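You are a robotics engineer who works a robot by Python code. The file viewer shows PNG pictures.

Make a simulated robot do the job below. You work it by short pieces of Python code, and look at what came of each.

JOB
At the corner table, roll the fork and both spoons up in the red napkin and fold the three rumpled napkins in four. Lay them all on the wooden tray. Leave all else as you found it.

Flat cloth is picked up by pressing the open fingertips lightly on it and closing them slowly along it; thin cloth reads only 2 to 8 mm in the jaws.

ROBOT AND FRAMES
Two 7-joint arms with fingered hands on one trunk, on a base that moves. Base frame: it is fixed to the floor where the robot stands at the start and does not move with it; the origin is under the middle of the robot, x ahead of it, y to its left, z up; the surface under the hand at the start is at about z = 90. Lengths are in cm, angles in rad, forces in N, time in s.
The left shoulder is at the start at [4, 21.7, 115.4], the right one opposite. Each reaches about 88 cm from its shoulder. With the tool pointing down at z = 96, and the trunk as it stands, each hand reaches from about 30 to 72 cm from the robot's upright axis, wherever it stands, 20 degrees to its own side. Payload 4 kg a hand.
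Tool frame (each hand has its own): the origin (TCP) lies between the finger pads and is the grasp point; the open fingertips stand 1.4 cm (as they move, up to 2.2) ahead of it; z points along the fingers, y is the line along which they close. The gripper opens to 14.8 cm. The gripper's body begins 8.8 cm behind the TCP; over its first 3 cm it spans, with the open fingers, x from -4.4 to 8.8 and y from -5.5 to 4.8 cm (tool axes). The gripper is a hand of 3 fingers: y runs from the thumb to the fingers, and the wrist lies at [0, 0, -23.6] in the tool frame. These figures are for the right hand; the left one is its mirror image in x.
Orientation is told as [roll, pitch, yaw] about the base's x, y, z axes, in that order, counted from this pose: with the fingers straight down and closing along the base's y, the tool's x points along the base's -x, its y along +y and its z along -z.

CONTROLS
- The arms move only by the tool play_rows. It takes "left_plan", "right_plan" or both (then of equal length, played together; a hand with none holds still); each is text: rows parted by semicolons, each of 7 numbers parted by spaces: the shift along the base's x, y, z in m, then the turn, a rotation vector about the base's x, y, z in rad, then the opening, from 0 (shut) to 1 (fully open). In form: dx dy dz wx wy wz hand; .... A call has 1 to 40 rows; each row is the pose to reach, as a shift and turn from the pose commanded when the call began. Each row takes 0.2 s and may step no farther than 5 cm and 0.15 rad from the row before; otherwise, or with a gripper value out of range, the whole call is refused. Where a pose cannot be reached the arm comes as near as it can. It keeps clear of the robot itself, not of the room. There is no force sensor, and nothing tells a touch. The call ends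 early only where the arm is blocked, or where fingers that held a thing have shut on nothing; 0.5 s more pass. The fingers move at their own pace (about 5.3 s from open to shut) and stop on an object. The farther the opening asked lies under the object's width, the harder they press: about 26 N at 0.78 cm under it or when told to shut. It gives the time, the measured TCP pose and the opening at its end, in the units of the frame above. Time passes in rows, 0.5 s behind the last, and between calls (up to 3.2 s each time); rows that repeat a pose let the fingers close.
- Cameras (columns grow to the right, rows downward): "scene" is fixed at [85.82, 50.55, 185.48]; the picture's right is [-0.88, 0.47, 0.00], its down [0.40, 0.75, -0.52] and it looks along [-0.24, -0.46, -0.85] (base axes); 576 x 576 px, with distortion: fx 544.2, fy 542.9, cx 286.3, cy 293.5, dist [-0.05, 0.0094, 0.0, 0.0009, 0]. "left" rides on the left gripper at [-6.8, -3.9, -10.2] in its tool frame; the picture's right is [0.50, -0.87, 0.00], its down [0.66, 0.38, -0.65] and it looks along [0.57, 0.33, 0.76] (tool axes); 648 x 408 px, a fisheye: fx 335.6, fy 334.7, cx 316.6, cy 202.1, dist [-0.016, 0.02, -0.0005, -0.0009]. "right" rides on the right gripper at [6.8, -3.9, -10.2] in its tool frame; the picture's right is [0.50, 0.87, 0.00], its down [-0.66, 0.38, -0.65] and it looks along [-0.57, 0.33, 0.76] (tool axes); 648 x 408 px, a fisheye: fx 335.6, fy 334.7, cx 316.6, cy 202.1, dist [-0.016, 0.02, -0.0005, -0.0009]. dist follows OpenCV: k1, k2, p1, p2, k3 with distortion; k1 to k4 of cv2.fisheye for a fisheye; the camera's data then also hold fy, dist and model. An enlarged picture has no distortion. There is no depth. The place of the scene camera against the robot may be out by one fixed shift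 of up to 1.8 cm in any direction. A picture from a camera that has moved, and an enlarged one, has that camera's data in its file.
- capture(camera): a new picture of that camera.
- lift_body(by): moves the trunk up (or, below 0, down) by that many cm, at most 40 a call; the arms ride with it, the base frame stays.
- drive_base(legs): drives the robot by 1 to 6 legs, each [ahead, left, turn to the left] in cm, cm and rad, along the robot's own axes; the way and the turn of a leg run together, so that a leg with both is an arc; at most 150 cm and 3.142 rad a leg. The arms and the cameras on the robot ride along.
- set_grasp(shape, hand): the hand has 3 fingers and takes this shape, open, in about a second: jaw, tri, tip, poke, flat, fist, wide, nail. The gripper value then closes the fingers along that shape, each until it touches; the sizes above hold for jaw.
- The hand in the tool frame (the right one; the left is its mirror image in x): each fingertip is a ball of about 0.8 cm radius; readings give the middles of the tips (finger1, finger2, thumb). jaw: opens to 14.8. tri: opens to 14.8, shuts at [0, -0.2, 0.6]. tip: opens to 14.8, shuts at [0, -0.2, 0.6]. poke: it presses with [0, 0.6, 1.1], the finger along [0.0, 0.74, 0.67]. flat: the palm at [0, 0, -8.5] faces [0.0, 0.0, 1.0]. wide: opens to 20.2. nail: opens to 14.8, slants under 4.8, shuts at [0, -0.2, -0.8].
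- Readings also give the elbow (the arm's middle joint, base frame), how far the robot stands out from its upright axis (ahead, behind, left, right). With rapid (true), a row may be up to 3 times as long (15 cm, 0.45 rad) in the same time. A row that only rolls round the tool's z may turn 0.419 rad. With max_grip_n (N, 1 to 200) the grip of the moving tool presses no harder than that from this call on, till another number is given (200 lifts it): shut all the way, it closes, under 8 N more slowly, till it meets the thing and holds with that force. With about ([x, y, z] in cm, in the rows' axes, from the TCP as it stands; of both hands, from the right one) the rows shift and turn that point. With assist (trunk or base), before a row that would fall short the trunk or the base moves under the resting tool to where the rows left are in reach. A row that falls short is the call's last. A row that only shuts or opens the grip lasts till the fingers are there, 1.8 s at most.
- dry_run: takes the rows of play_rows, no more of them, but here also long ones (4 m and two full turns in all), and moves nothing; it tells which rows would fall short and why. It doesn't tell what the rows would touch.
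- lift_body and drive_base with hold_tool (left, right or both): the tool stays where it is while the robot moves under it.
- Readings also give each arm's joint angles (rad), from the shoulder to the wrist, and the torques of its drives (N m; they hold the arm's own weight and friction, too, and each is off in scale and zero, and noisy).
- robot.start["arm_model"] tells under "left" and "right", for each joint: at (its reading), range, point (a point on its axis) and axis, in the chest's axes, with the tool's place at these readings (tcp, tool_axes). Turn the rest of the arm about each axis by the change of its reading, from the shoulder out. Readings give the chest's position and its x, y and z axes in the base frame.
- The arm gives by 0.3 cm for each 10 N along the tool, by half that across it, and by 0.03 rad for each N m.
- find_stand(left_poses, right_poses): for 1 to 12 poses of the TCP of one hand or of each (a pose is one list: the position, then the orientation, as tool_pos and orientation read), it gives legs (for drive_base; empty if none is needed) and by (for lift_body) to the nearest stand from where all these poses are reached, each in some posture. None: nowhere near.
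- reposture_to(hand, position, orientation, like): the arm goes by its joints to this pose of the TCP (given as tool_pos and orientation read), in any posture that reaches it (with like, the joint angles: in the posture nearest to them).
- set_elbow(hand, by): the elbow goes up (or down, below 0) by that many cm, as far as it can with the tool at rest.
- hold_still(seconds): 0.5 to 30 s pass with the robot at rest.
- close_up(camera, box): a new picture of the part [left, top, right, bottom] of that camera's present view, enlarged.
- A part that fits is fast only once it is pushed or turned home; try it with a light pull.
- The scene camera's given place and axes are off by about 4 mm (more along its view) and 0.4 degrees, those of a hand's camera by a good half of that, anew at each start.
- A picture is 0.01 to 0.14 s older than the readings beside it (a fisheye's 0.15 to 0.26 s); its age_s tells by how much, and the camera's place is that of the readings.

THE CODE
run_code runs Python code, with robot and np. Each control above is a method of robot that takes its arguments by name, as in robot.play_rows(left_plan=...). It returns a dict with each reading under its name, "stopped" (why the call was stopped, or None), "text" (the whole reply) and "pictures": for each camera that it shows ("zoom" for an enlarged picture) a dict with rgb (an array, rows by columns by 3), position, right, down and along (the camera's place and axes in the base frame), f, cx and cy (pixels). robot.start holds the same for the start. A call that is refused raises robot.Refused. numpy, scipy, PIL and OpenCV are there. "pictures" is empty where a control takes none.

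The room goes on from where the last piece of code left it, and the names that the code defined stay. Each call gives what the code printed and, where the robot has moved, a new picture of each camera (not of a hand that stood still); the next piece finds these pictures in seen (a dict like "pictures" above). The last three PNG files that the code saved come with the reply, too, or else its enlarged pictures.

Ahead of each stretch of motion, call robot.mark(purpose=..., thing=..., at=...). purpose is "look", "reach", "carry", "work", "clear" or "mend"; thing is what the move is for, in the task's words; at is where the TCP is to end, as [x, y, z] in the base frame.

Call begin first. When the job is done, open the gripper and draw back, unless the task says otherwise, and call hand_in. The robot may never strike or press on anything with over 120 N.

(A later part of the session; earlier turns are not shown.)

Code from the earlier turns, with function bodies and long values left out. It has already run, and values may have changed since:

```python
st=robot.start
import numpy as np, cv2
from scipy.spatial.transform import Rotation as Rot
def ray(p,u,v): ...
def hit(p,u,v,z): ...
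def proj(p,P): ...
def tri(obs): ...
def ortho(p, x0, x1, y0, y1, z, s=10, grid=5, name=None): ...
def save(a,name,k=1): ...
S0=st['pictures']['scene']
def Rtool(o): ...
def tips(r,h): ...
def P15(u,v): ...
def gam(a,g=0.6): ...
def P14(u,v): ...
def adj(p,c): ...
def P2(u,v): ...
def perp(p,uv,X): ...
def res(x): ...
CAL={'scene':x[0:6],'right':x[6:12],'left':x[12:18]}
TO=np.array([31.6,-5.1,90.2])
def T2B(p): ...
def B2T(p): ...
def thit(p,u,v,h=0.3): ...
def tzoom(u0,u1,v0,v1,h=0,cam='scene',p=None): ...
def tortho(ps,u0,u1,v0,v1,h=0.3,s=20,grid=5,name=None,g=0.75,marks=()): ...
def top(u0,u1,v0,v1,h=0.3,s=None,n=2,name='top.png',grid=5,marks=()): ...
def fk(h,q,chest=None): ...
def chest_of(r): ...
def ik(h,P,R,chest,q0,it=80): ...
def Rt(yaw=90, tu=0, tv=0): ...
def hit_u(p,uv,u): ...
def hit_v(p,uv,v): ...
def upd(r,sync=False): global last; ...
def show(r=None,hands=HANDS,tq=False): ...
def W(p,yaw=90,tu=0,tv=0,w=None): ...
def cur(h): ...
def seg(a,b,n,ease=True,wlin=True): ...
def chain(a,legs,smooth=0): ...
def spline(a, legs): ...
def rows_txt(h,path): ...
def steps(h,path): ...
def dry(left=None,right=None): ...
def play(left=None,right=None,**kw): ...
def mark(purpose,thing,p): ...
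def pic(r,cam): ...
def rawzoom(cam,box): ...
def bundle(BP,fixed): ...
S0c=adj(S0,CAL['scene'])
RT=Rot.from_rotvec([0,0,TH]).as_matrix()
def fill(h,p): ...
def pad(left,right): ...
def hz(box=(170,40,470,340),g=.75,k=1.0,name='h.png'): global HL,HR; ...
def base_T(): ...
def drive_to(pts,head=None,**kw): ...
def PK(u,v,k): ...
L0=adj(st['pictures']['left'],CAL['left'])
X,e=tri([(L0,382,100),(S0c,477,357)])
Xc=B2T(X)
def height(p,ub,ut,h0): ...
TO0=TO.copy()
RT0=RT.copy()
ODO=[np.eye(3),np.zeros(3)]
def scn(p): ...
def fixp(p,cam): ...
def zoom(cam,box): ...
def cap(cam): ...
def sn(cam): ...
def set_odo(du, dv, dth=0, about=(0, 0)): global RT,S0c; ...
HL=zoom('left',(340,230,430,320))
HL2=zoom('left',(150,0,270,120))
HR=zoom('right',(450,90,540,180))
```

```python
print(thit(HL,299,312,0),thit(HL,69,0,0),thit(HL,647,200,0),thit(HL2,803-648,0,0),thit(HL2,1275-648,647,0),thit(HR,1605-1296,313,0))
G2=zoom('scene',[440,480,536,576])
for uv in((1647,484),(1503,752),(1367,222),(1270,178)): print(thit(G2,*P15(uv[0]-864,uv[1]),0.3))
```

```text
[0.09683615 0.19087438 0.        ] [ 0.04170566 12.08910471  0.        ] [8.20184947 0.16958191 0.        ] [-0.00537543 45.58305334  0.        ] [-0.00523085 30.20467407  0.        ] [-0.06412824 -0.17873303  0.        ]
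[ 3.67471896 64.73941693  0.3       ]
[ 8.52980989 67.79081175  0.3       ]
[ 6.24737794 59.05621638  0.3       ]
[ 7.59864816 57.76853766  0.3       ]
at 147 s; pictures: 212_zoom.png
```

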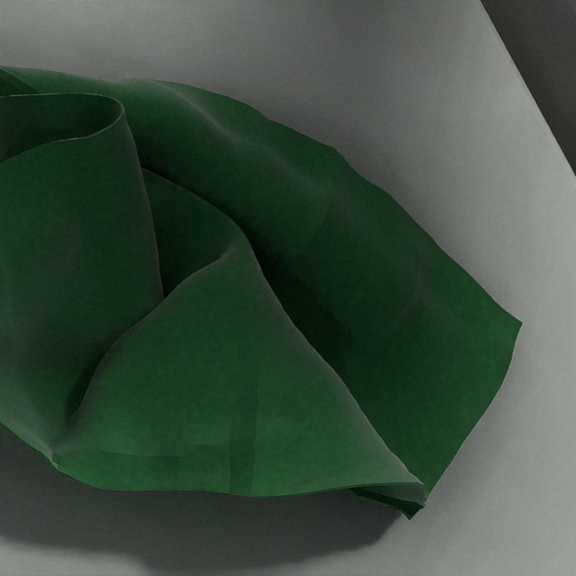

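```python
def corner_tcp(C,yaw,w,side,ma=0.45,mb=0.6):
    a=np.radians(yaw-90); n=np.array([np.cos(a),np.sin(a)]); e=np.array([np.sin(a),-np.cos(a)])*side
    rho=0.8+w/2
    return np.array(C[:2])+n*(ma+rho/2)+e*(mb+rho*.866)
g=corner_tcp((3.67,64.74),113,3.9,+1,0.4,0.35); print(g)
mark('reach','green napkin',(*g,1.3))
pl=spline(cur('left'),[(W((6.3,55,12),105,0,0,3.9),7),(W((g[0]-.5,g[1],5.5),113,0,0,3.9),6)])
d=dry(pl)
if 'every row' in d['text']:
    r=play(pl); show(hands=['left'])
HL=zoom('left',(120,0,560,400))
def draw_tips(p,h,pose,w,name,k=1.4,g=.6):
    im=cv2.resize(gam(p['rgb'],g),None,fx=k,fy=k,interpolation=cv2.INTER_CUBIC); rho=.8+w/2
    for t in([rho*.866,rho/2,1.4],[-rho*.866,rho/2,1.4],[0,-rho,1.4]):
        X=pose[0]+pose[1]@np.array(t); u,v=(proj(p,X)[0]+.5)*k
        cv2.circle(im,(int(u),int(v)),int(k*.5*p['f']/np.linalg.norm(X-p['position'])),(255,255,0),2)
    save(im,name)
draw_tips(HL,'left',W((*g,1.5),113),3.9,'a.png')
```

```text
[ 6.37117819 62.91918875]
left 13 rows, max step 3.94 cm 0.037 rad
every row is in reach
left fingertips at the last pose, as now bent (base frame): [[45.3, 57.8, 95.0], [46.4, 53.2, 95.0], [49.9, 56.5, 95.0]]
t 150.5 stopped: None base [0.69, 2.21, -0.002] chest z 115.3
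  left tcp [ 5.9  62.76  5.43] err [ 0.03 -0.16 -0.07] rot 0.005 w 3.99 tips [[3.62, 64.32, 4.87], [5.55, 60.04, 4.83], [8.43, 63.8, 4.83]]
     q [1.75, 1.25, -1.69, 1.43, -2.18, 2.0, -0.25] elb [-22.  60.  28.]
at 151 s; pictures: scene, left, a.png
```

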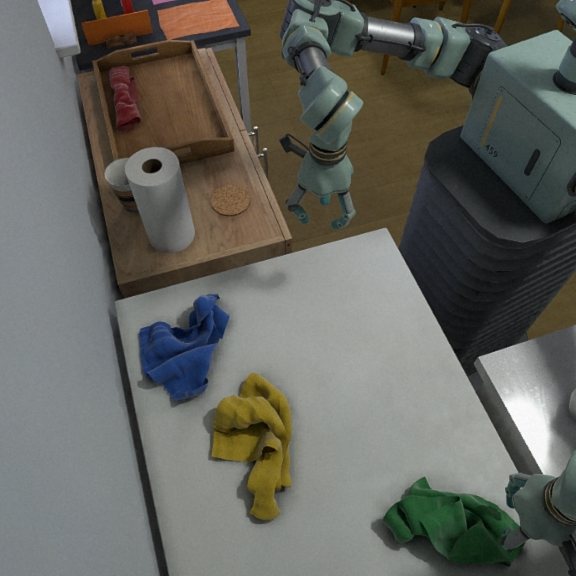

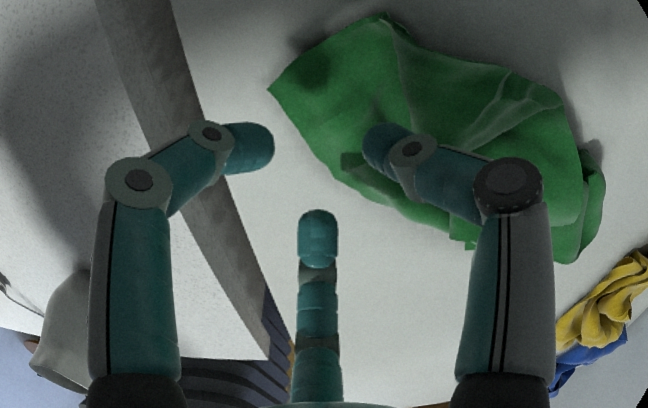

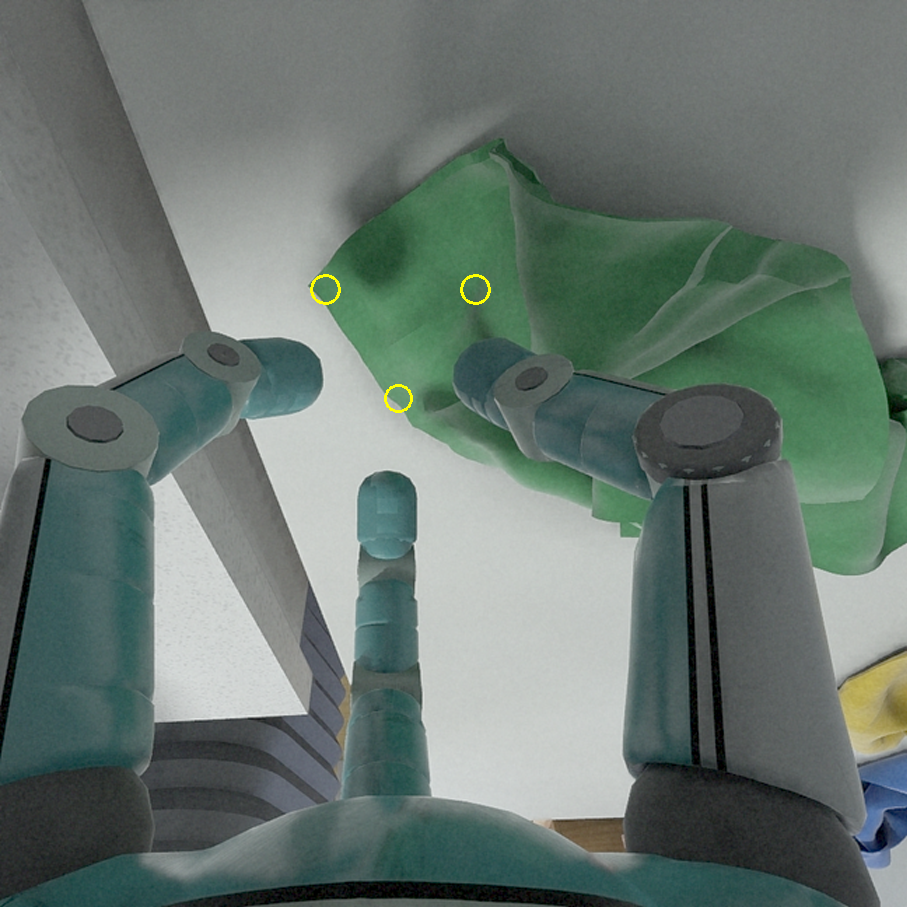

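```python
g=corner_tcp((3.67,64.74),113,3.9,+1,0.55,0.5)
r=play(seg(cur('left'),W((*g,1.2),113,0,0,3.9),6)); show(hands=['left'],tq=True)
H0=zoom('left',(170,40,470,340))
r=play([W((*g,1.2),113,0,0,0)]*2,max_grip_n=7); show(hands=['left'],tq=True); print(r['left_fingertips'])
HL=zoom('left',(170,40,470,340)); save(gam(np.hstack([H0['rgb'],HL['rgb']]),.6),'h.png')
```

```text
t 152.3 stopped: None base [0.69, 2.21, -0.002] chest z 115.3
  left tcp [ 6.57 62.65  1.4 ] err [ 0.01 -0.19  0.2 ] rot 0.005 w 4.08 tips [[4.31, 64.34, 0.95], [6.23, 59.92, 0.8], [9.11, 63.69, 0.81]]
     q [1.64, 1.24, -1.67, 1.41, -2.14, 1.87, -0.18] elb [-22.  60.  26.] ('tq', [9.7, -2.78, 5.79, 0.56, 0.18, -0.1, -0.05])
t 155.1 stopped: None base [0.69, 2.21, -0.002] chest z 115.3
  left tcp [ 6.64 62.53  1.5 ] err [ 0.08 -0.31  0.3 ] rot 0.005 w 0.0 tips [[5.94, 63.04, 0.83], [6.54, 61.72, 0.79], [7.48, 62.91, 0.88]]
     q [1.64, 1.24, -1.67, 1.41, -2.14, 1.87, -0.19] elb [-22.  60.  26.] ('tq', [9.19, -0.43, 4.99, 0.18, -0.39, -0.42, -0.07])
[[-0.75, 0.45, 0.67], [0.7, 0.41, 0.71], [-0.03, -0.92, 0.62]]
at 155 s; pictures: scene, left, h.png
```

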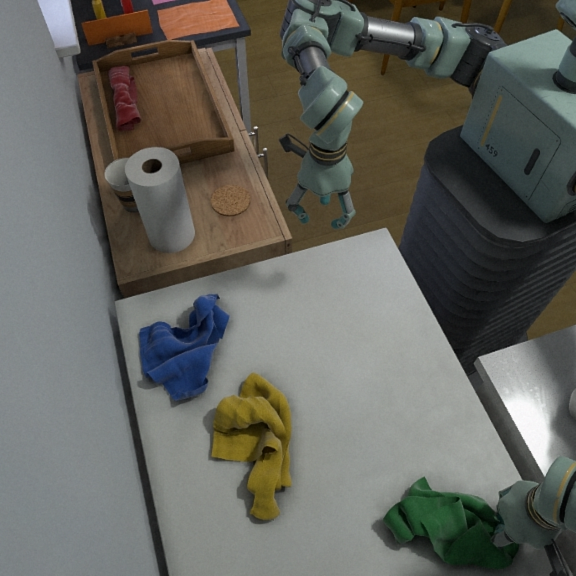

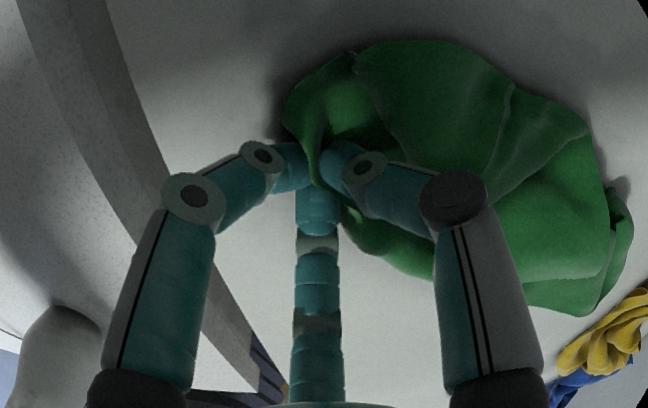

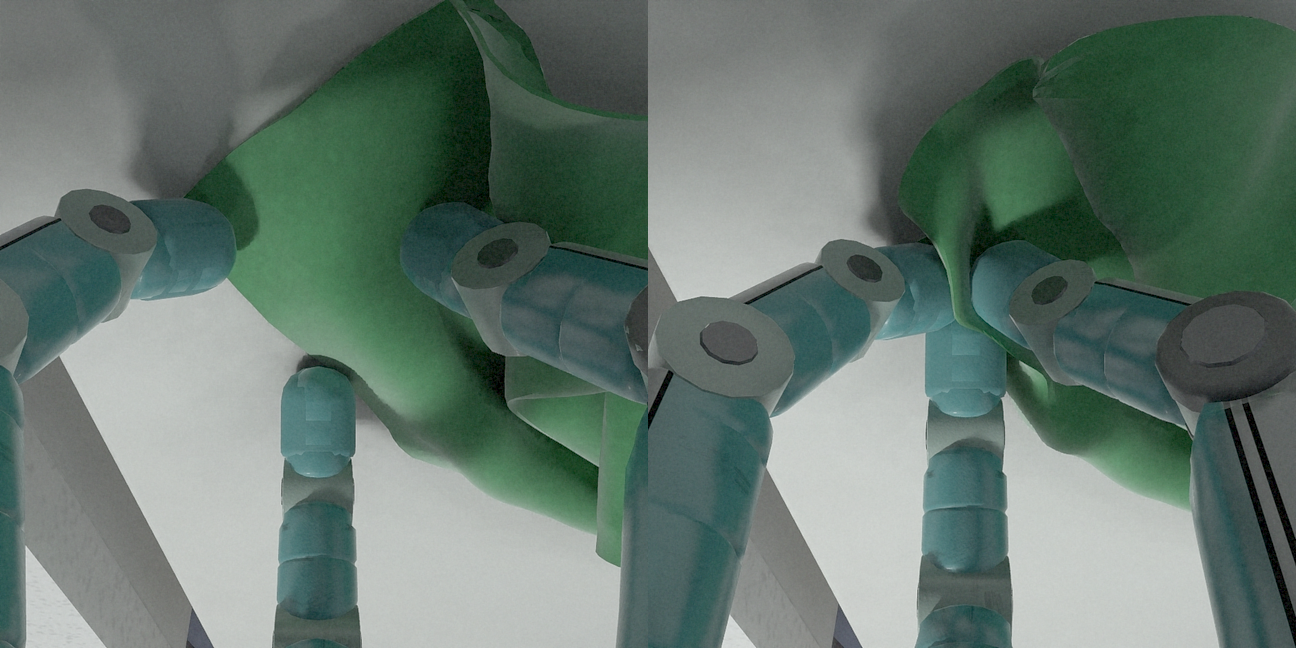

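```python
mark('work','green napkin',(18,29,42))
pl=spline(cur('left'),[(W((9,60.5,11),111,3,-2,0),5),(W((13,52,30),103,12,-15,0),8),(W((18,29,42),92,22,-32,0),11)])
d=dry(pl)
if 'every row' in d['text']:
    r=play(pl); show()
def szoom(c,rad,name=None,k=1.5,g=.65):
    X=T2B(c); uv=proj(S0c,X)[0]; rp=rad*544/((X-S0c['position'])@S0c['along'])
    l=max(0,min(uv[0]-rp,576-2*rp)); t=max(0,min(uv[1]-rp,576-2*rp))
    z=zoom('scene',[l,t,l+2*rp,t+2*rp])
    if name: save(gam(z['rgb'],g),name,k)
    return z
SZ=szoom((18,29,24),19,'a.png')
```

```text
left 24 rows, max step 2.91 cm 0.038 rad
every row is in reach
left fingertips at the last pose, as now bent (base frame): [[53.6, 20.7, 131.1], [53.5, 19.4, 131.8], [54.9, 20.0, 132.0]]
t 160.6 stopped: None base [0.69, 2.21, -0.002] chest z 115.3
  left tcp [18.02 28.82 42.07] err [ 0.02 -0.18  0.07] rot 0.002 w 0.0 tips [[17.89, 29.05, 41.0], [17.84, 27.8, 41.75], [19.1, 28.65, 41.88]]
     q [2.07, 0.68, -1.17, 1.26, -1.83, 2.11, 0.01] elb [-9. 49. 41.] 
  right tcp [17.56  3.82 16.  ] err [-0.01 -0.15  0.01] rot 0.003 w 5.16 tips [[15.87, 0.88, 15.5], [15.96, 6.83, 15.34], [20.89, 3.81, 15.41]]
     q [1.9, 0.37, -1.58, 1.64, -1.95, 2.04, 0.76] elb [ 11. -23.  37.]
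at 161 s; pictures: scene, left, a.png
```

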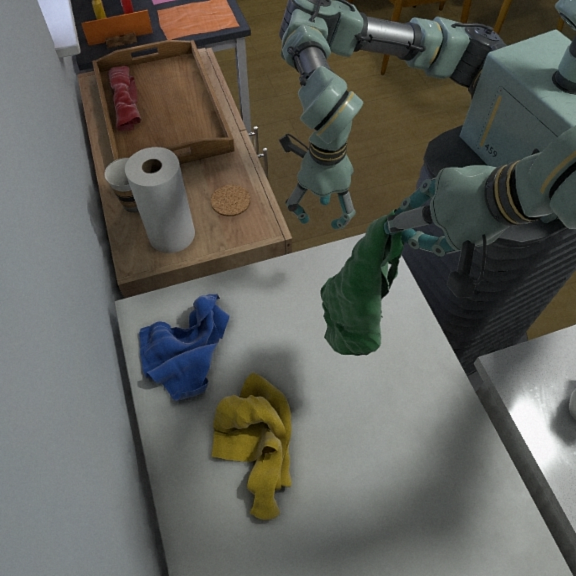

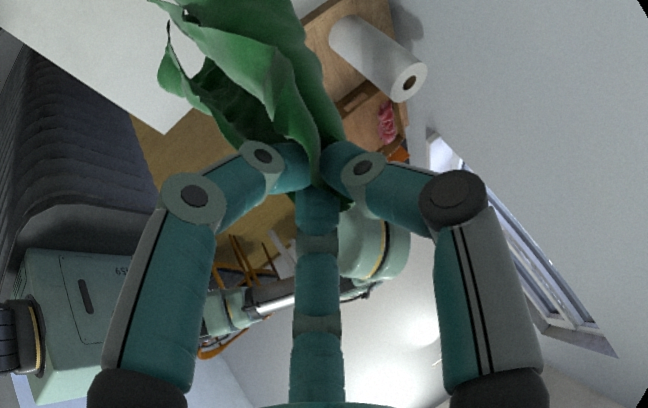

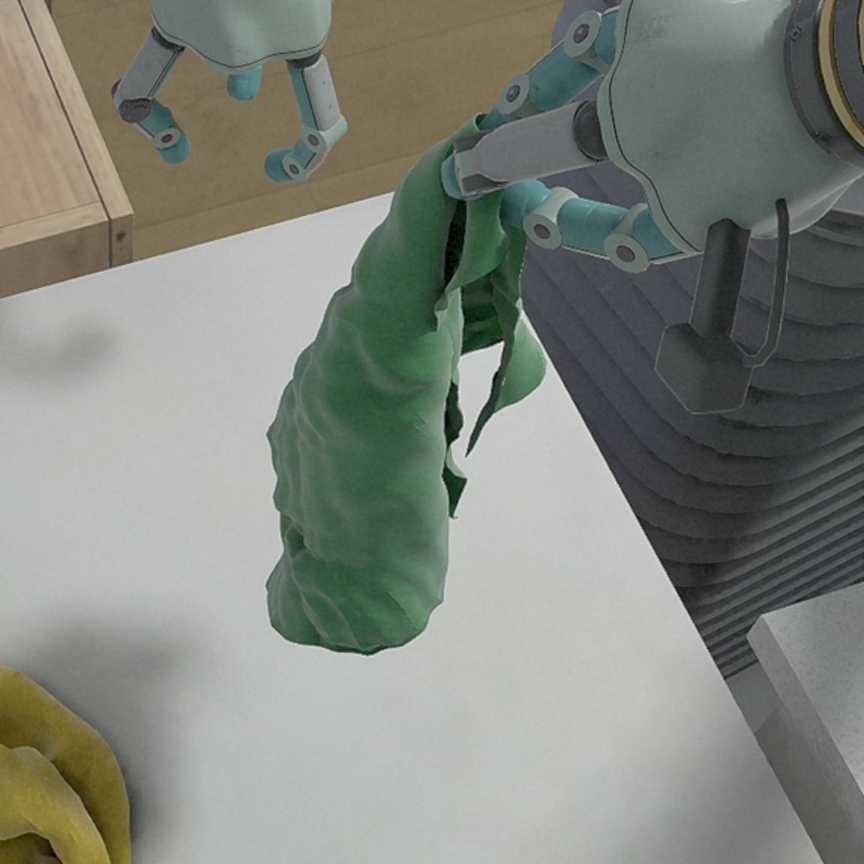

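```python
mark('reach','green napkin',(12,24,18))
pr=seg(cur('right'),W((14,9,17),90,12,62,5.0),12)
d=dry(right=pr)
if 'every row' in d['text']:
    r=play(right=pr); show()
HR=zoom('right',(110,0,530,408)); save(gam(HR['rgb'],.6),'b.png',1.5)
HL=zoom('left',(120,0,360,200)); save(gam(HL['rgb'],.6),'c.png',1.5)
SZ=szoom((18,29,24),19,'a.png')
```

```text
right 12 rows, max step 0.67 cm 0.119 rad
every row is in reach
right fingertips at the last pose, as now bent (base frame): [[45.2, 0.8, 104.1], [45.2, 3.6, 109.1], [49.9, 1.0, 107.4]]
t 166.2 stopped: None base [0.69, 2.21, -0.002] chest z 115.3
  left tcp [18.04 28.77 42.07] err [ 0.04 -0.23  0.07] rot 0.002 w 0.0 tips [[17.91, 29.0, 41.0], [17.86, 27.76, 41.75], [19.12, 28.6, 41.88]]
     q [2.07, 0.68, -1.17, 1.25, -1.83, 2.11, 0.01] elb [-9. 49. 41.] 
  right tcp [13.97  8.93 17.  ] err [-0.03 -0.07  0.  ] rot 0.005 w 5.16 tips [[12.67, 8.17, 13.92], [12.22, 11.08, 19.09], [17.33, 9.11, 17.27]]
     q [1.17, 0.74, -0.94, 2.25, -2.09, 1.1, 1.3] elb [  6. -37.  16.]
at 166 s; pictures: scene, right, b.png, c.png, a.png
```

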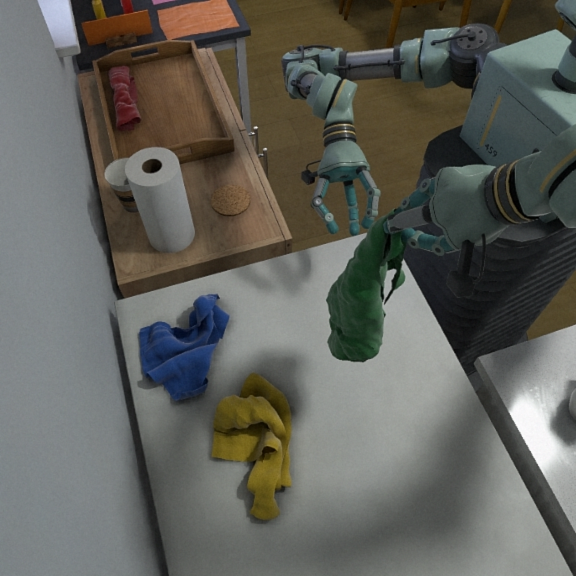

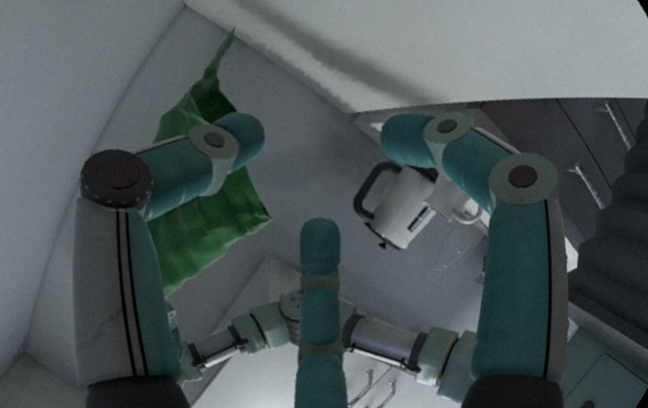

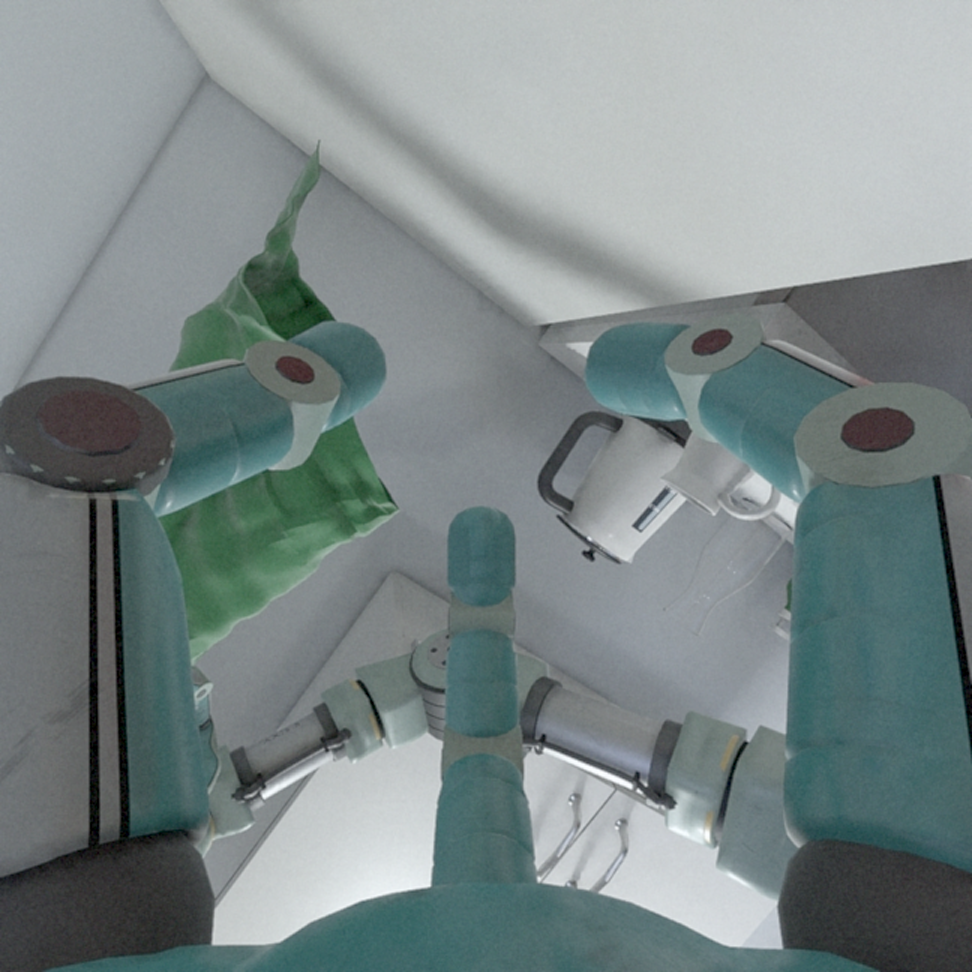

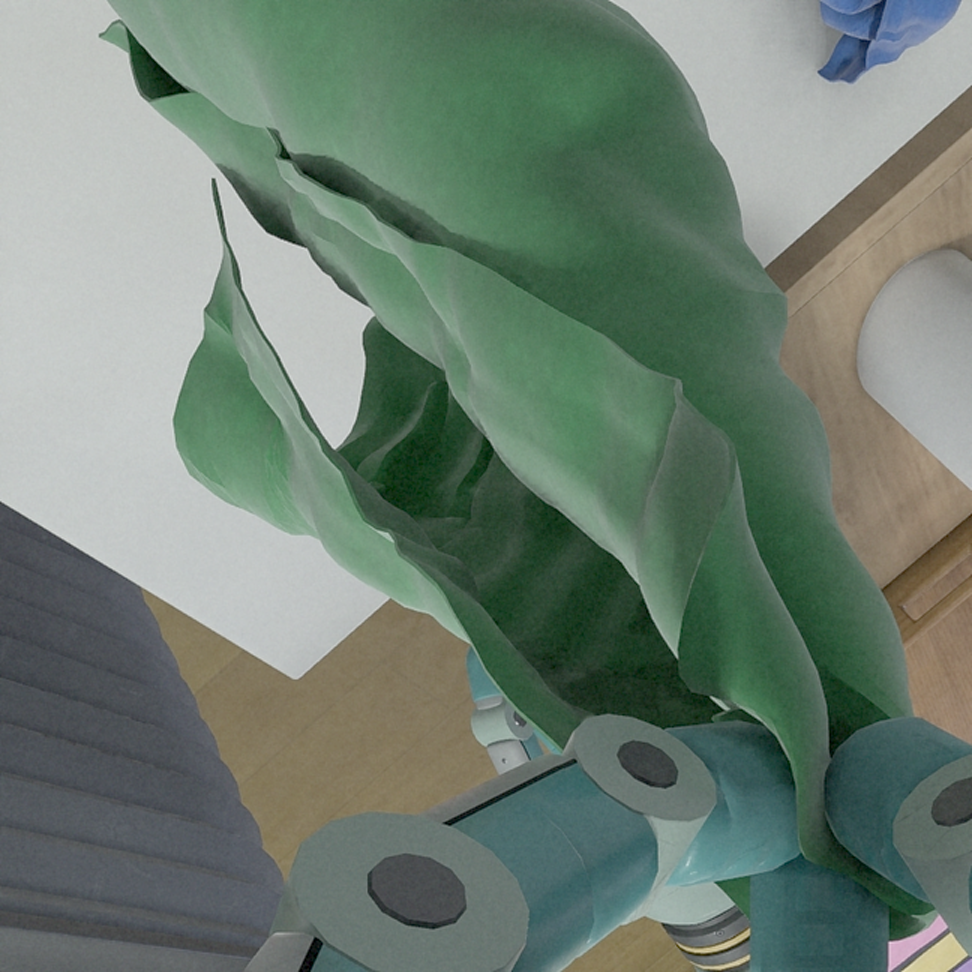

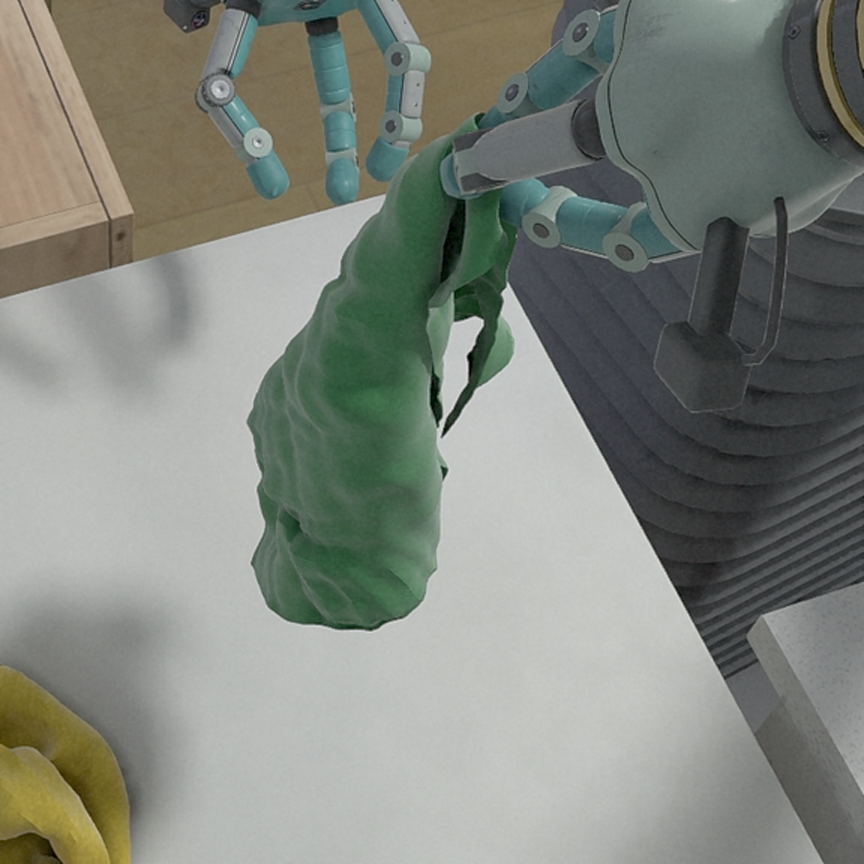

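```python
HR=zoom('right',(170,130,310,270)); HL=zoom('left',(120,0,260,140)); SZ=szoom((15,29,22),10)
HRb=zoom('right',(170,130,310,270))
print(np.abs(HR['rgb'].astype(int)-HRb['rgb']).mean())
save(np.hstack([gam(HR['rgb'],.55),gam(HL['rgb'],.6),cv2.copyMakeBorder(gam(SZ['rgb'],.6),0,72,0,0,0)]),'a.png')
```

```text
6.64601750241325
at 166 s; pictures: a.png
```

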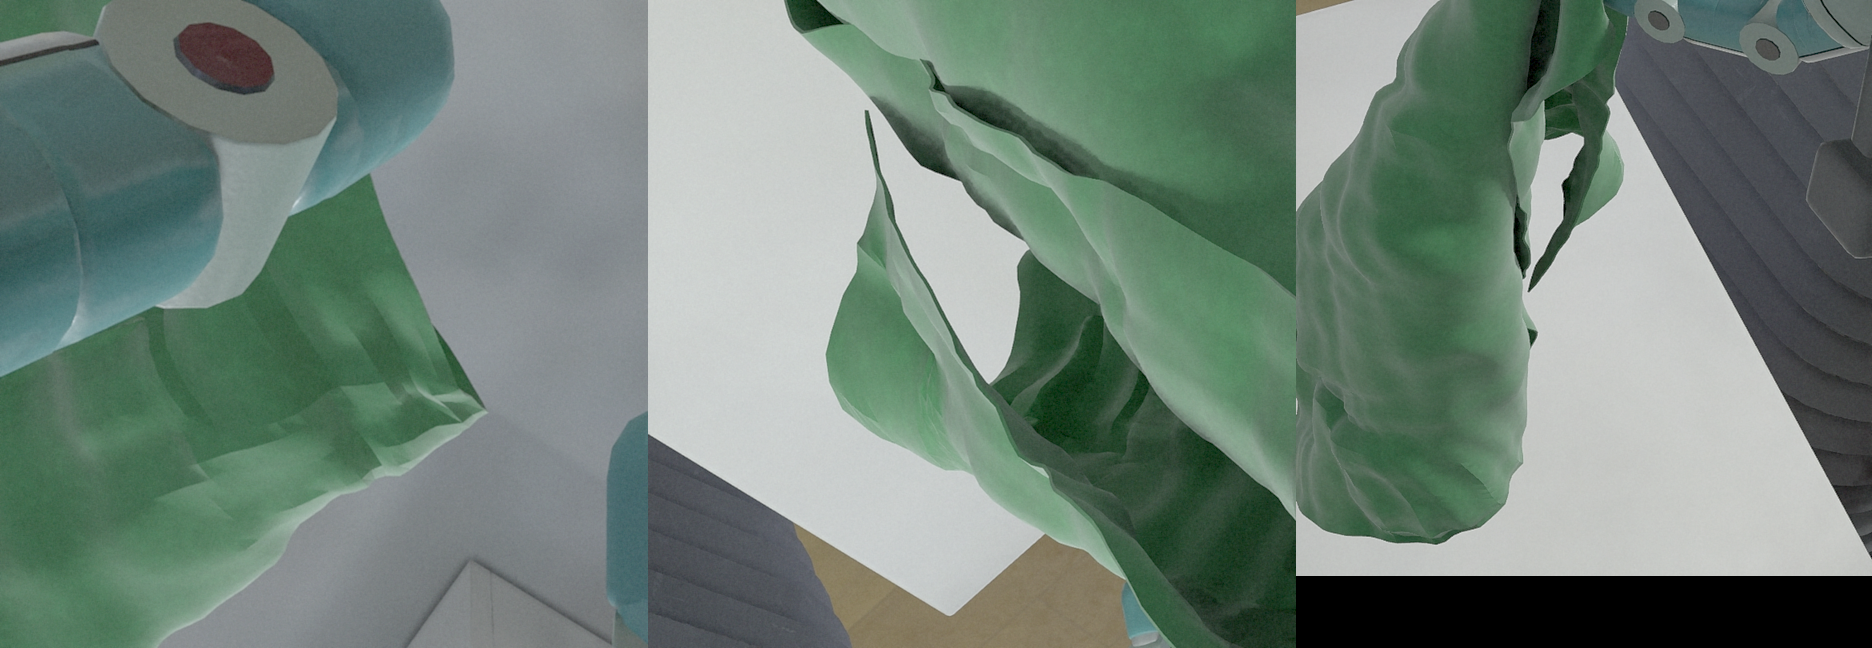

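```python
def T3(*obs):
    X,e=tri(list(obs)); return B2T(X).round(2),np.round(e,2)
print('tip',T3((HL,219,110),(SZ,233,292)))
print('bulge',T3((HR,486,410),(HL,178,355),(SZ,327,175)))
X=tri([(HL,219,110),(SZ,233,292)])[0]; print(proj(HR,X))
HRw=zoom('right',(110,0,530,408)); HLw=zoom('left',(120,0,360,200))
print('bottom',T3((HRw,*P15(319,140)),(HLw,*P15(99,36)),(SZ,240,335)))
# hem A from the right camera
for uv in((380,475),(300,523),(160,640)):
    o=B2T(HR['position']); r_=ray(HR,*uv)@RT
    print(uv,[ (proj(HL,T2B(o+r_*s))[0].round(0).tolist(),(o+r_*s).round(1).tolist()) for s in(27,30,33,36)])
```

```text
tip (array([16.86, 28.64, 21.94]), array([0.11, 0.11]))
bulge (array([12.11, 25.94, 22.88]), array([0.57, 0.69, 0.29]))
[[314.99838645 206.62702747]]
bottom (array([18.22, 26.13, 11.97]), array([6.19, 2.46, 4.35]))
(380, 475) [([365.0, 496.0], [13.2, 22.1, 24.4]), ([276.0, 458.0], [12.8, 25.0, 25.3]), ([161.0, 409.0], [12.4, 27.8, 26.1]), ([9.0, 345.0], [12.0, 30.7, 27.0])]
(300, 523) [([421.0, 519.0], [13.9, 21.7, 25.8]), ([345.0, 487.0], [13.6, 24.5, 26.8]), ([246.0, 445.0], [13.3, 27.3, 27.9]), ([113.0, 389.0], [13.0, 30.1, 28.9])]
(160, 640) [([524.0, 585.0], [14.9, 20.7, 28.5]), ([473.0, 569.0], [14.7, 23.3, 29.9]), ([407.0, 549.0], [14.5, 26.0, 31.2]), ([318.0, 521.0], [14.2, 28.7, 32.5])]
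at 166 s; pictures: 236_zoom.png, 237_zoom.png
```

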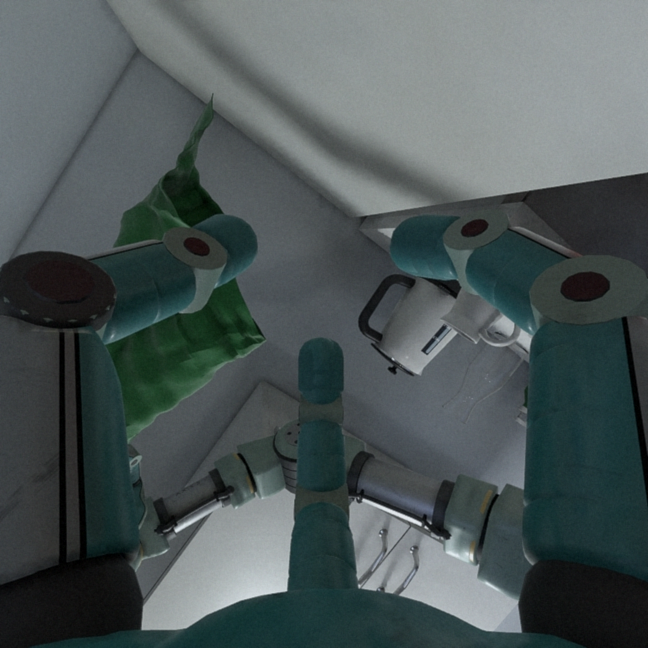

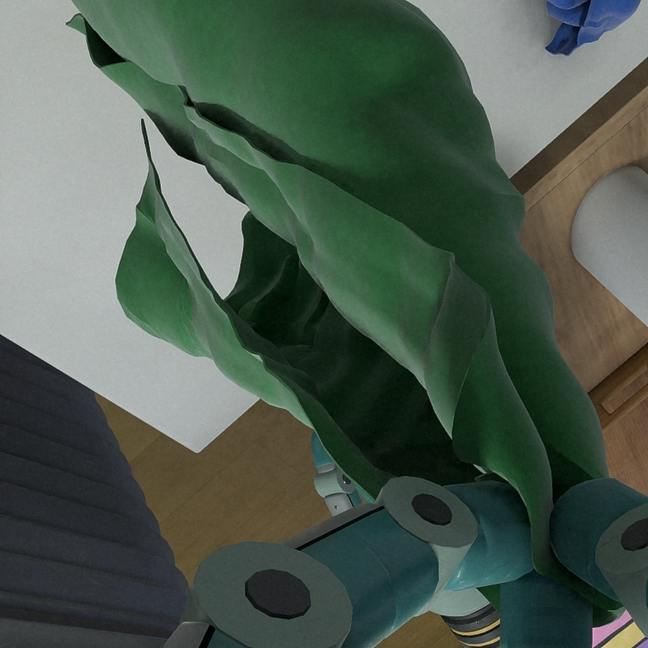

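```python
mark('work','green napkin',(18,29,35))
pl=spline(cur('left'),[(W((18,29,42),-30,20,-28,0),17),(W((18,29.5,35),-60,20,-28,0),8)])
d=dry(pl)
if 'every row' in d['text']:
    r=play(pl); show()
HR=zoom('right',(110,0,530,408)); save(gam(HR['rgb'],.6),'b.png',1.5)
HL=zoom('left',(120,0,540,408)); save(gam(HL['rgb'],.6),'c.png',1.5)
SZ=szoom((18,29,18),19,'a.png')
```

```text
left 25 rows, max step 1.21 cm 0.126 rad
every row is in reach
left fingertips at the last pose, as now bent (base frame): [[54.7, 20.2, 125.0], [54.2, 21.2, 124.2], [53.1, 20.2, 124.6]]
t 172.4 stopped: None base [0.69, 2.21, -0.002] chest z 115.3
  left tcp [18.09 29.34 35.05] err [ 0.09 -0.16  0.05] rot 0.009 w 0.0 tips [[18.99, 28.71, 34.95], [18.49, 29.71, 34.15], [17.51, 28.56, 34.51]]
     q [2.04, 0.78, -1.33, 1.44, -1.7, 1.91, -2.54] elb [-10.  51.  39.] 
  right tcp [13.98  8.91 16.98] err [-0.02 -0.09 -0.02] rot 0.005 w 5.16 tips [[12.68, 8.15, 13.9], [12.23, 11.06, 19.07], [17.35, 9.09, 17.25]]
     q [1.17, 0.74, -0.94, 2.25, -2.09, 1.1, 1.29] elb [  6. -37.  16.]
at 173 s; pictures: scene, left, b.png, c.png, a.png
```

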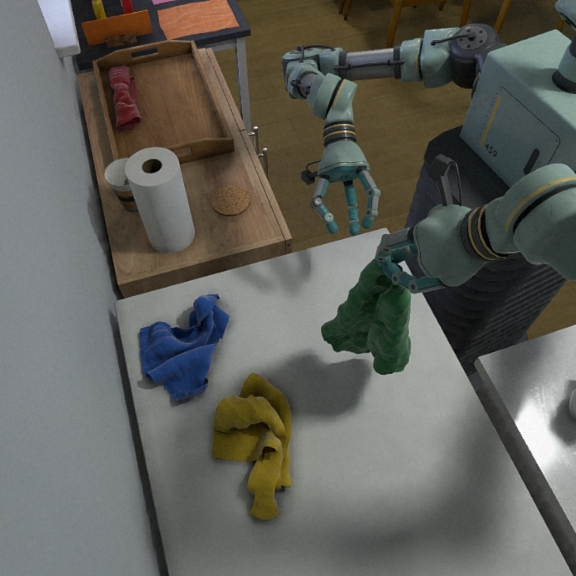

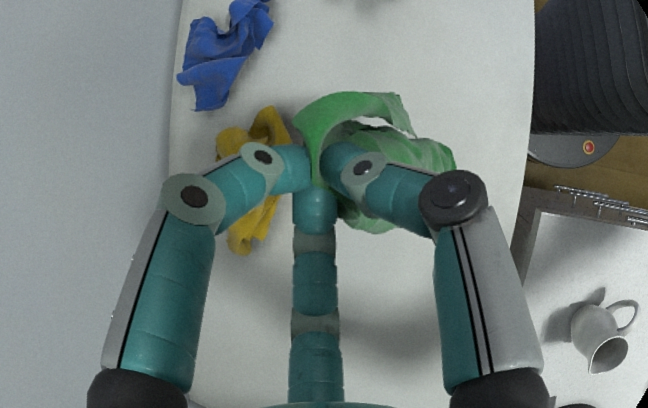

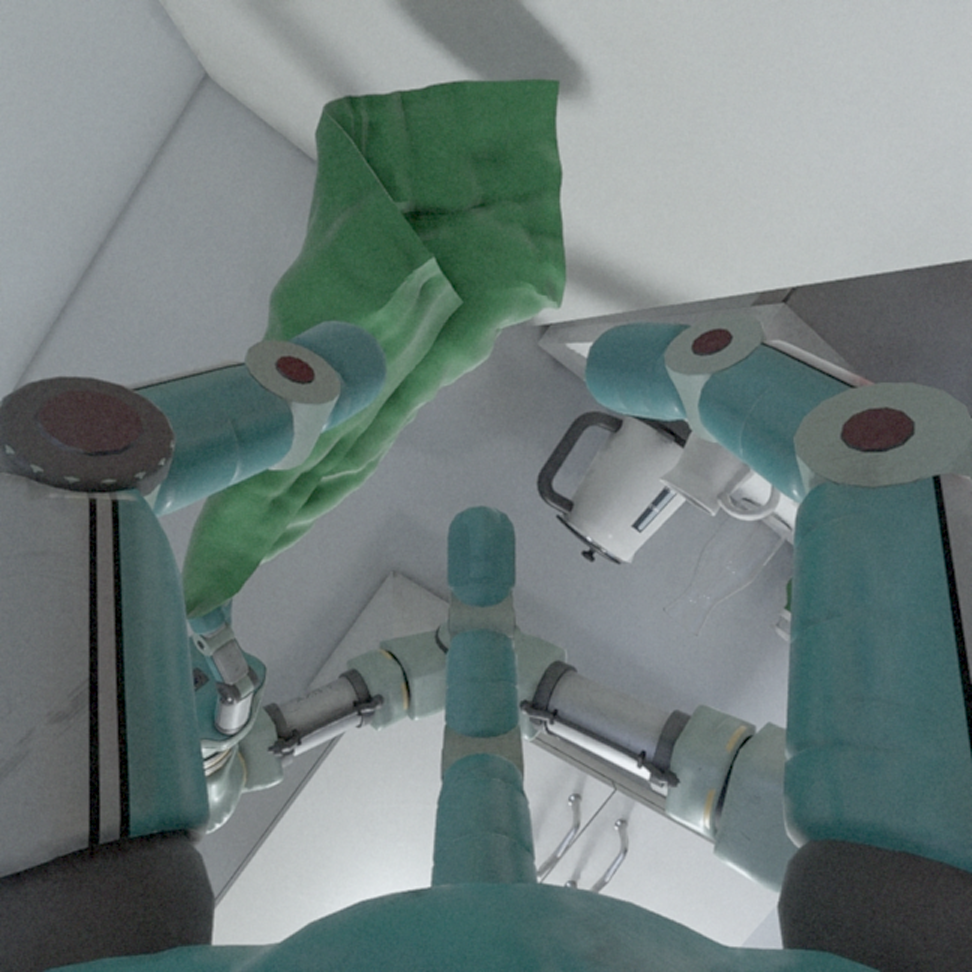

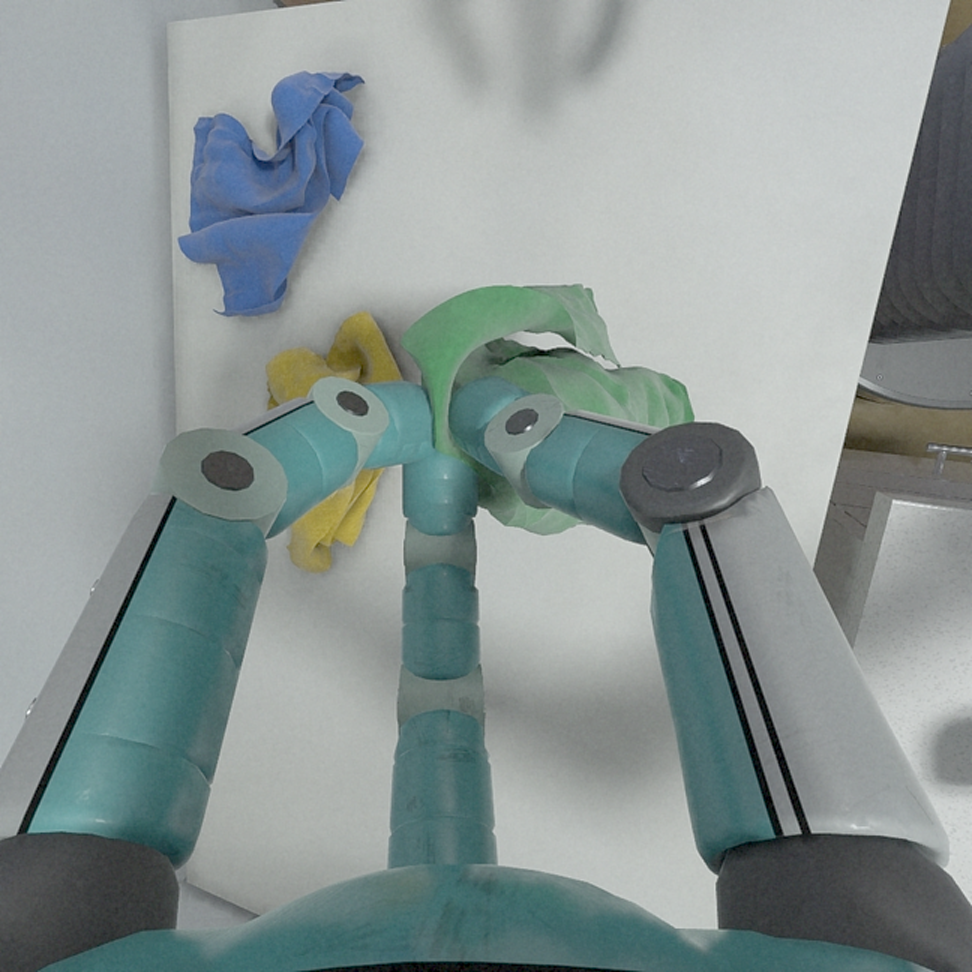

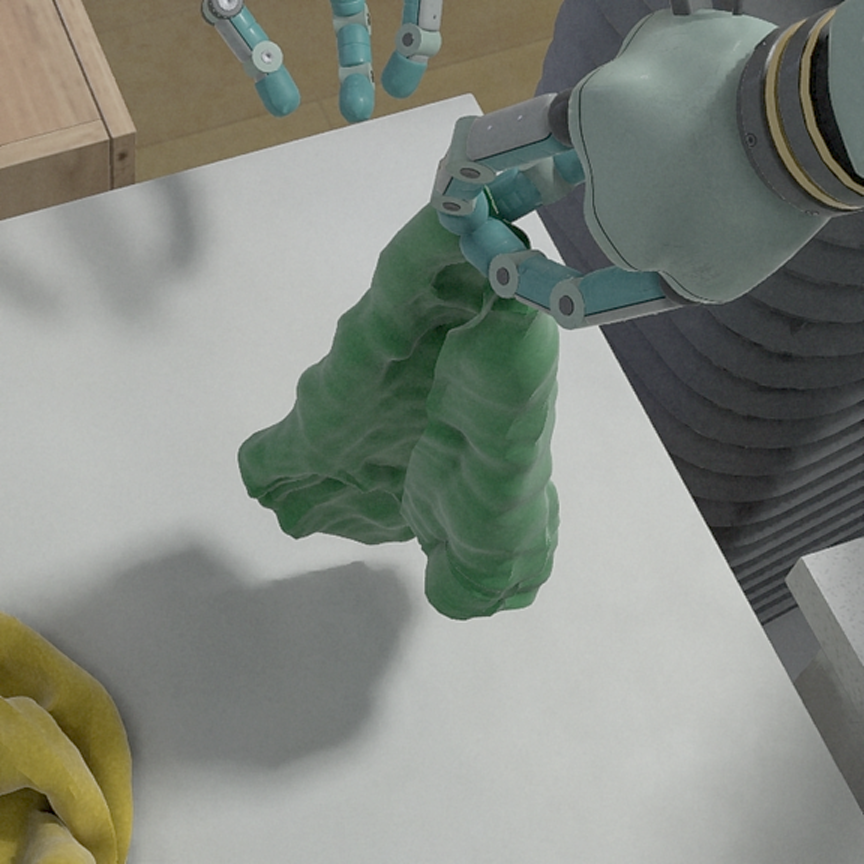

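```python
HR=zoom('right',(215,20,365,170)); HL=zoom('left',(330,60,450,180))
save(np.hstack([gam(HR['rgb'],.55),gam(HL['rgb'],.6)]),'a.png',1.4)
```

```text
at 173 s; pictures: a.png
```

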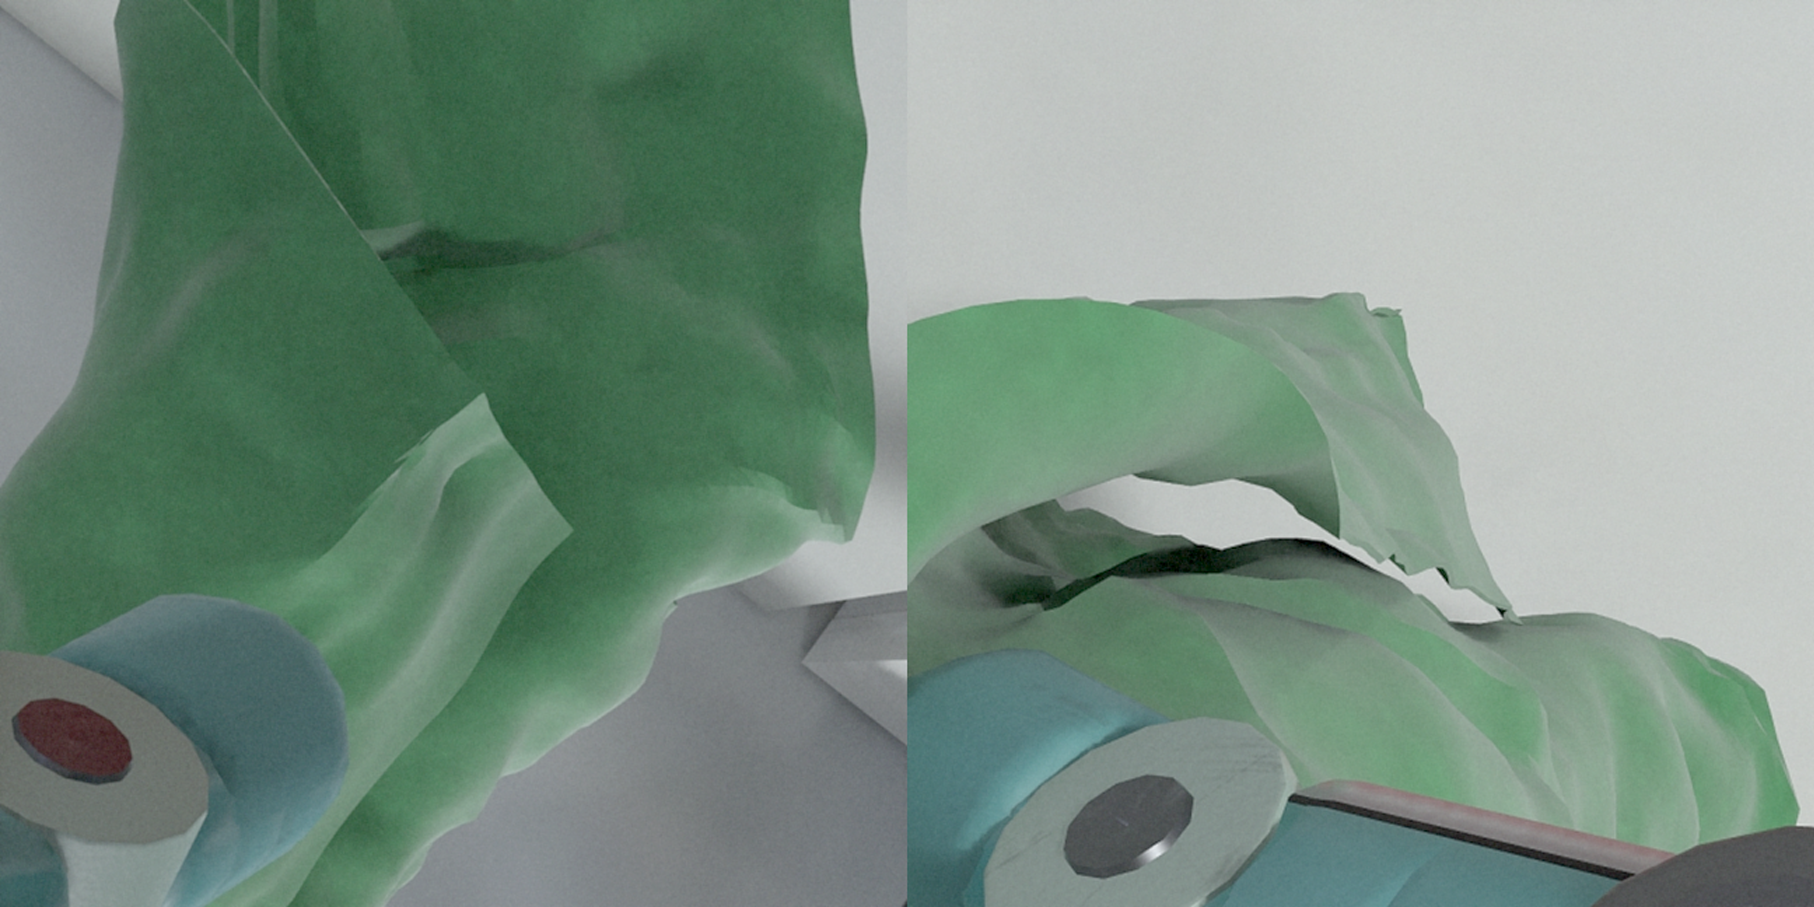

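```python
def A_(u,v): return P14(u,v)
def B_(u,v): return P14(u-907.2,v)
print('tip',T3((HR,*A_(573,530)),(HL,*B_(1521,623))))
for b in((1402,312),(1363,293),(1425,410)): print('crease',b,T3((HR,*A_(485,393)),(HL,*B_(*b))))
def epi(pa,uv,pb,ss,k=1.4,off=0):
    o=B2T(pa['position']); r_=ray(pa,*uv)@RT
    for s in ss: X=o+r_*s; q=proj(pb,T2B(X))[0]*k; print('   ',X.round(1),(q+[off,0]).round(0))
for n,uv in(('crease',(485,393)),('hemB',(440,720)),('low hem',(330,190)),('sheet edge',(850,541))):
    print(n); epi(HR,A_(*uv),HL,(24,26,28,30,32),off=907)
```

```text
tip (array([15.18, 27.45, 12.17]), array([0.08, 0.08]))
crease (1402, 312) (array([17.55, 23.11, 11.99]), array([0.05, 0.05]))
crease (1363, 293) (array([17.85, 22.88, 12.06]), array([0.35, 0.35]))
crease (1425, 410) (array([17.32, 24.46, 11.74]), array([0.22, 0.22]))
crease
    [17.4 20.2 12.5] [1440.   96.]
    [17.5 22.2 12.1] [1418.  245.]
    [17.5 24.2 11.8] [1398.  386.]
    [17.6 26.1 11.5] [1378.  521.]
    [17.6 28.1 11.1] [1359.  650.]
hemB
    [15.5 20.5 16.3] [1573.   59.]
    [15.4 22.5 16.2] [1557.  228.]
    [15.3 24.5 16.2] [1541.  392.]
    [15.2 26.5 16.2] [1526.  551.]
    [15.1 28.5 16.2] [1512.  705.]
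low hem
    [20.3 19.8 11.8] [1250.   76.]
    [20.6 21.8 11.4] [1219.  217.]
    [20.9 23.7 11. ] [1190.  350.]
    [21.2 25.6 10.6] [1162.  476.]
    [21.5 27.6 10.2] [1135.  597.]
sheet edge
    [12.5 19.6 11.2] [1814.   73.]
    [12.1 21.5 10.7] [1814.  222.]
    [11.7 23.4 10.3] [1814.  365.]
    [11.4 25.3  9.8] [1813.  501.]
    [11.  27.2  9.4] [1813.  631.]
at 173 s; pictures: none, as the robot has not moved
```

```python
def Rdir(z,t):
    # tool rotation from its z direction and the thumb's side, both in the table frame
    z=np.array(z,float); z/=np.linalg.norm(z); y=-np.array(t,float); y-=z*(y@z); y/=np.linalg.norm(y)
    return RT@np.stack([np.cross(y,z),y,z],1)
def azel(az,el): a,e=np.radians([az,el]); return np.array([np.cos(a)*np.cos(e),np.sin(a)*np.cos(e),np.sin(e)])
zd=azel(68,-15); td=azel(-22,0); Rg=Rdir(zd,td); cr=np.array([17.55,23.05,14.4])
pre=cr-2.5*zd-0.75*td
mark('reach','green napkin',cr+1.8*zd)
pr=seg(cur('right'),(T2B(pre),Rg,7.2),10)
d=dry(right=pr)
if 'every row' in d['text']:
    r=play(right=pr); show()
HR=zoom('right',(130,0,510,380)); HL=zoom('left',(300,20,480,200))
save(np.hstack([gam(HR['rgb'],.55),gam(HL['rgb'],.6)]),'a.png',1.4)
```

```text
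right 10 rows, max step 1.60 cm 0.049 rad
every row is in reach
right fingertips at the last pose, as now bent (base frame): [[48.9, 13.6, 102.2], [49.8, 14.9, 107.8], [53.6, 11.7, 105.0]]
t 176.4 stopped: None base [0.69, 2.21, -0.002] chest z 115.31
  left tcp [18.   29.48 34.98] err [ 0.   -0.02 -0.02] rot 0.004 w 0.0 tips [[18.91, 28.86, 34.88], [18.41, 29.86, 34.08], [17.43, 28.71, 34.43]]
     q [2.04, 0.78, -1.34, 1.45, -1.7, 1.91, -2.54] elb [-10.  51.  39.] 
  right tcp [15.93 20.97 15.07] err [-0.02 -0.13  0.02] rot 0.002 w 7.2 tips [[13.71, 21.44, 11.31], [14.43, 23.18, 18.5], [20.29, 19.9, 14.88]]
     q [0.97, 0.36, -0.97, 2.18, -2.82, 1.14, 1.78] elb [  7. -24.   7.]
at 176 s; pictures: scene, right, a.png
```

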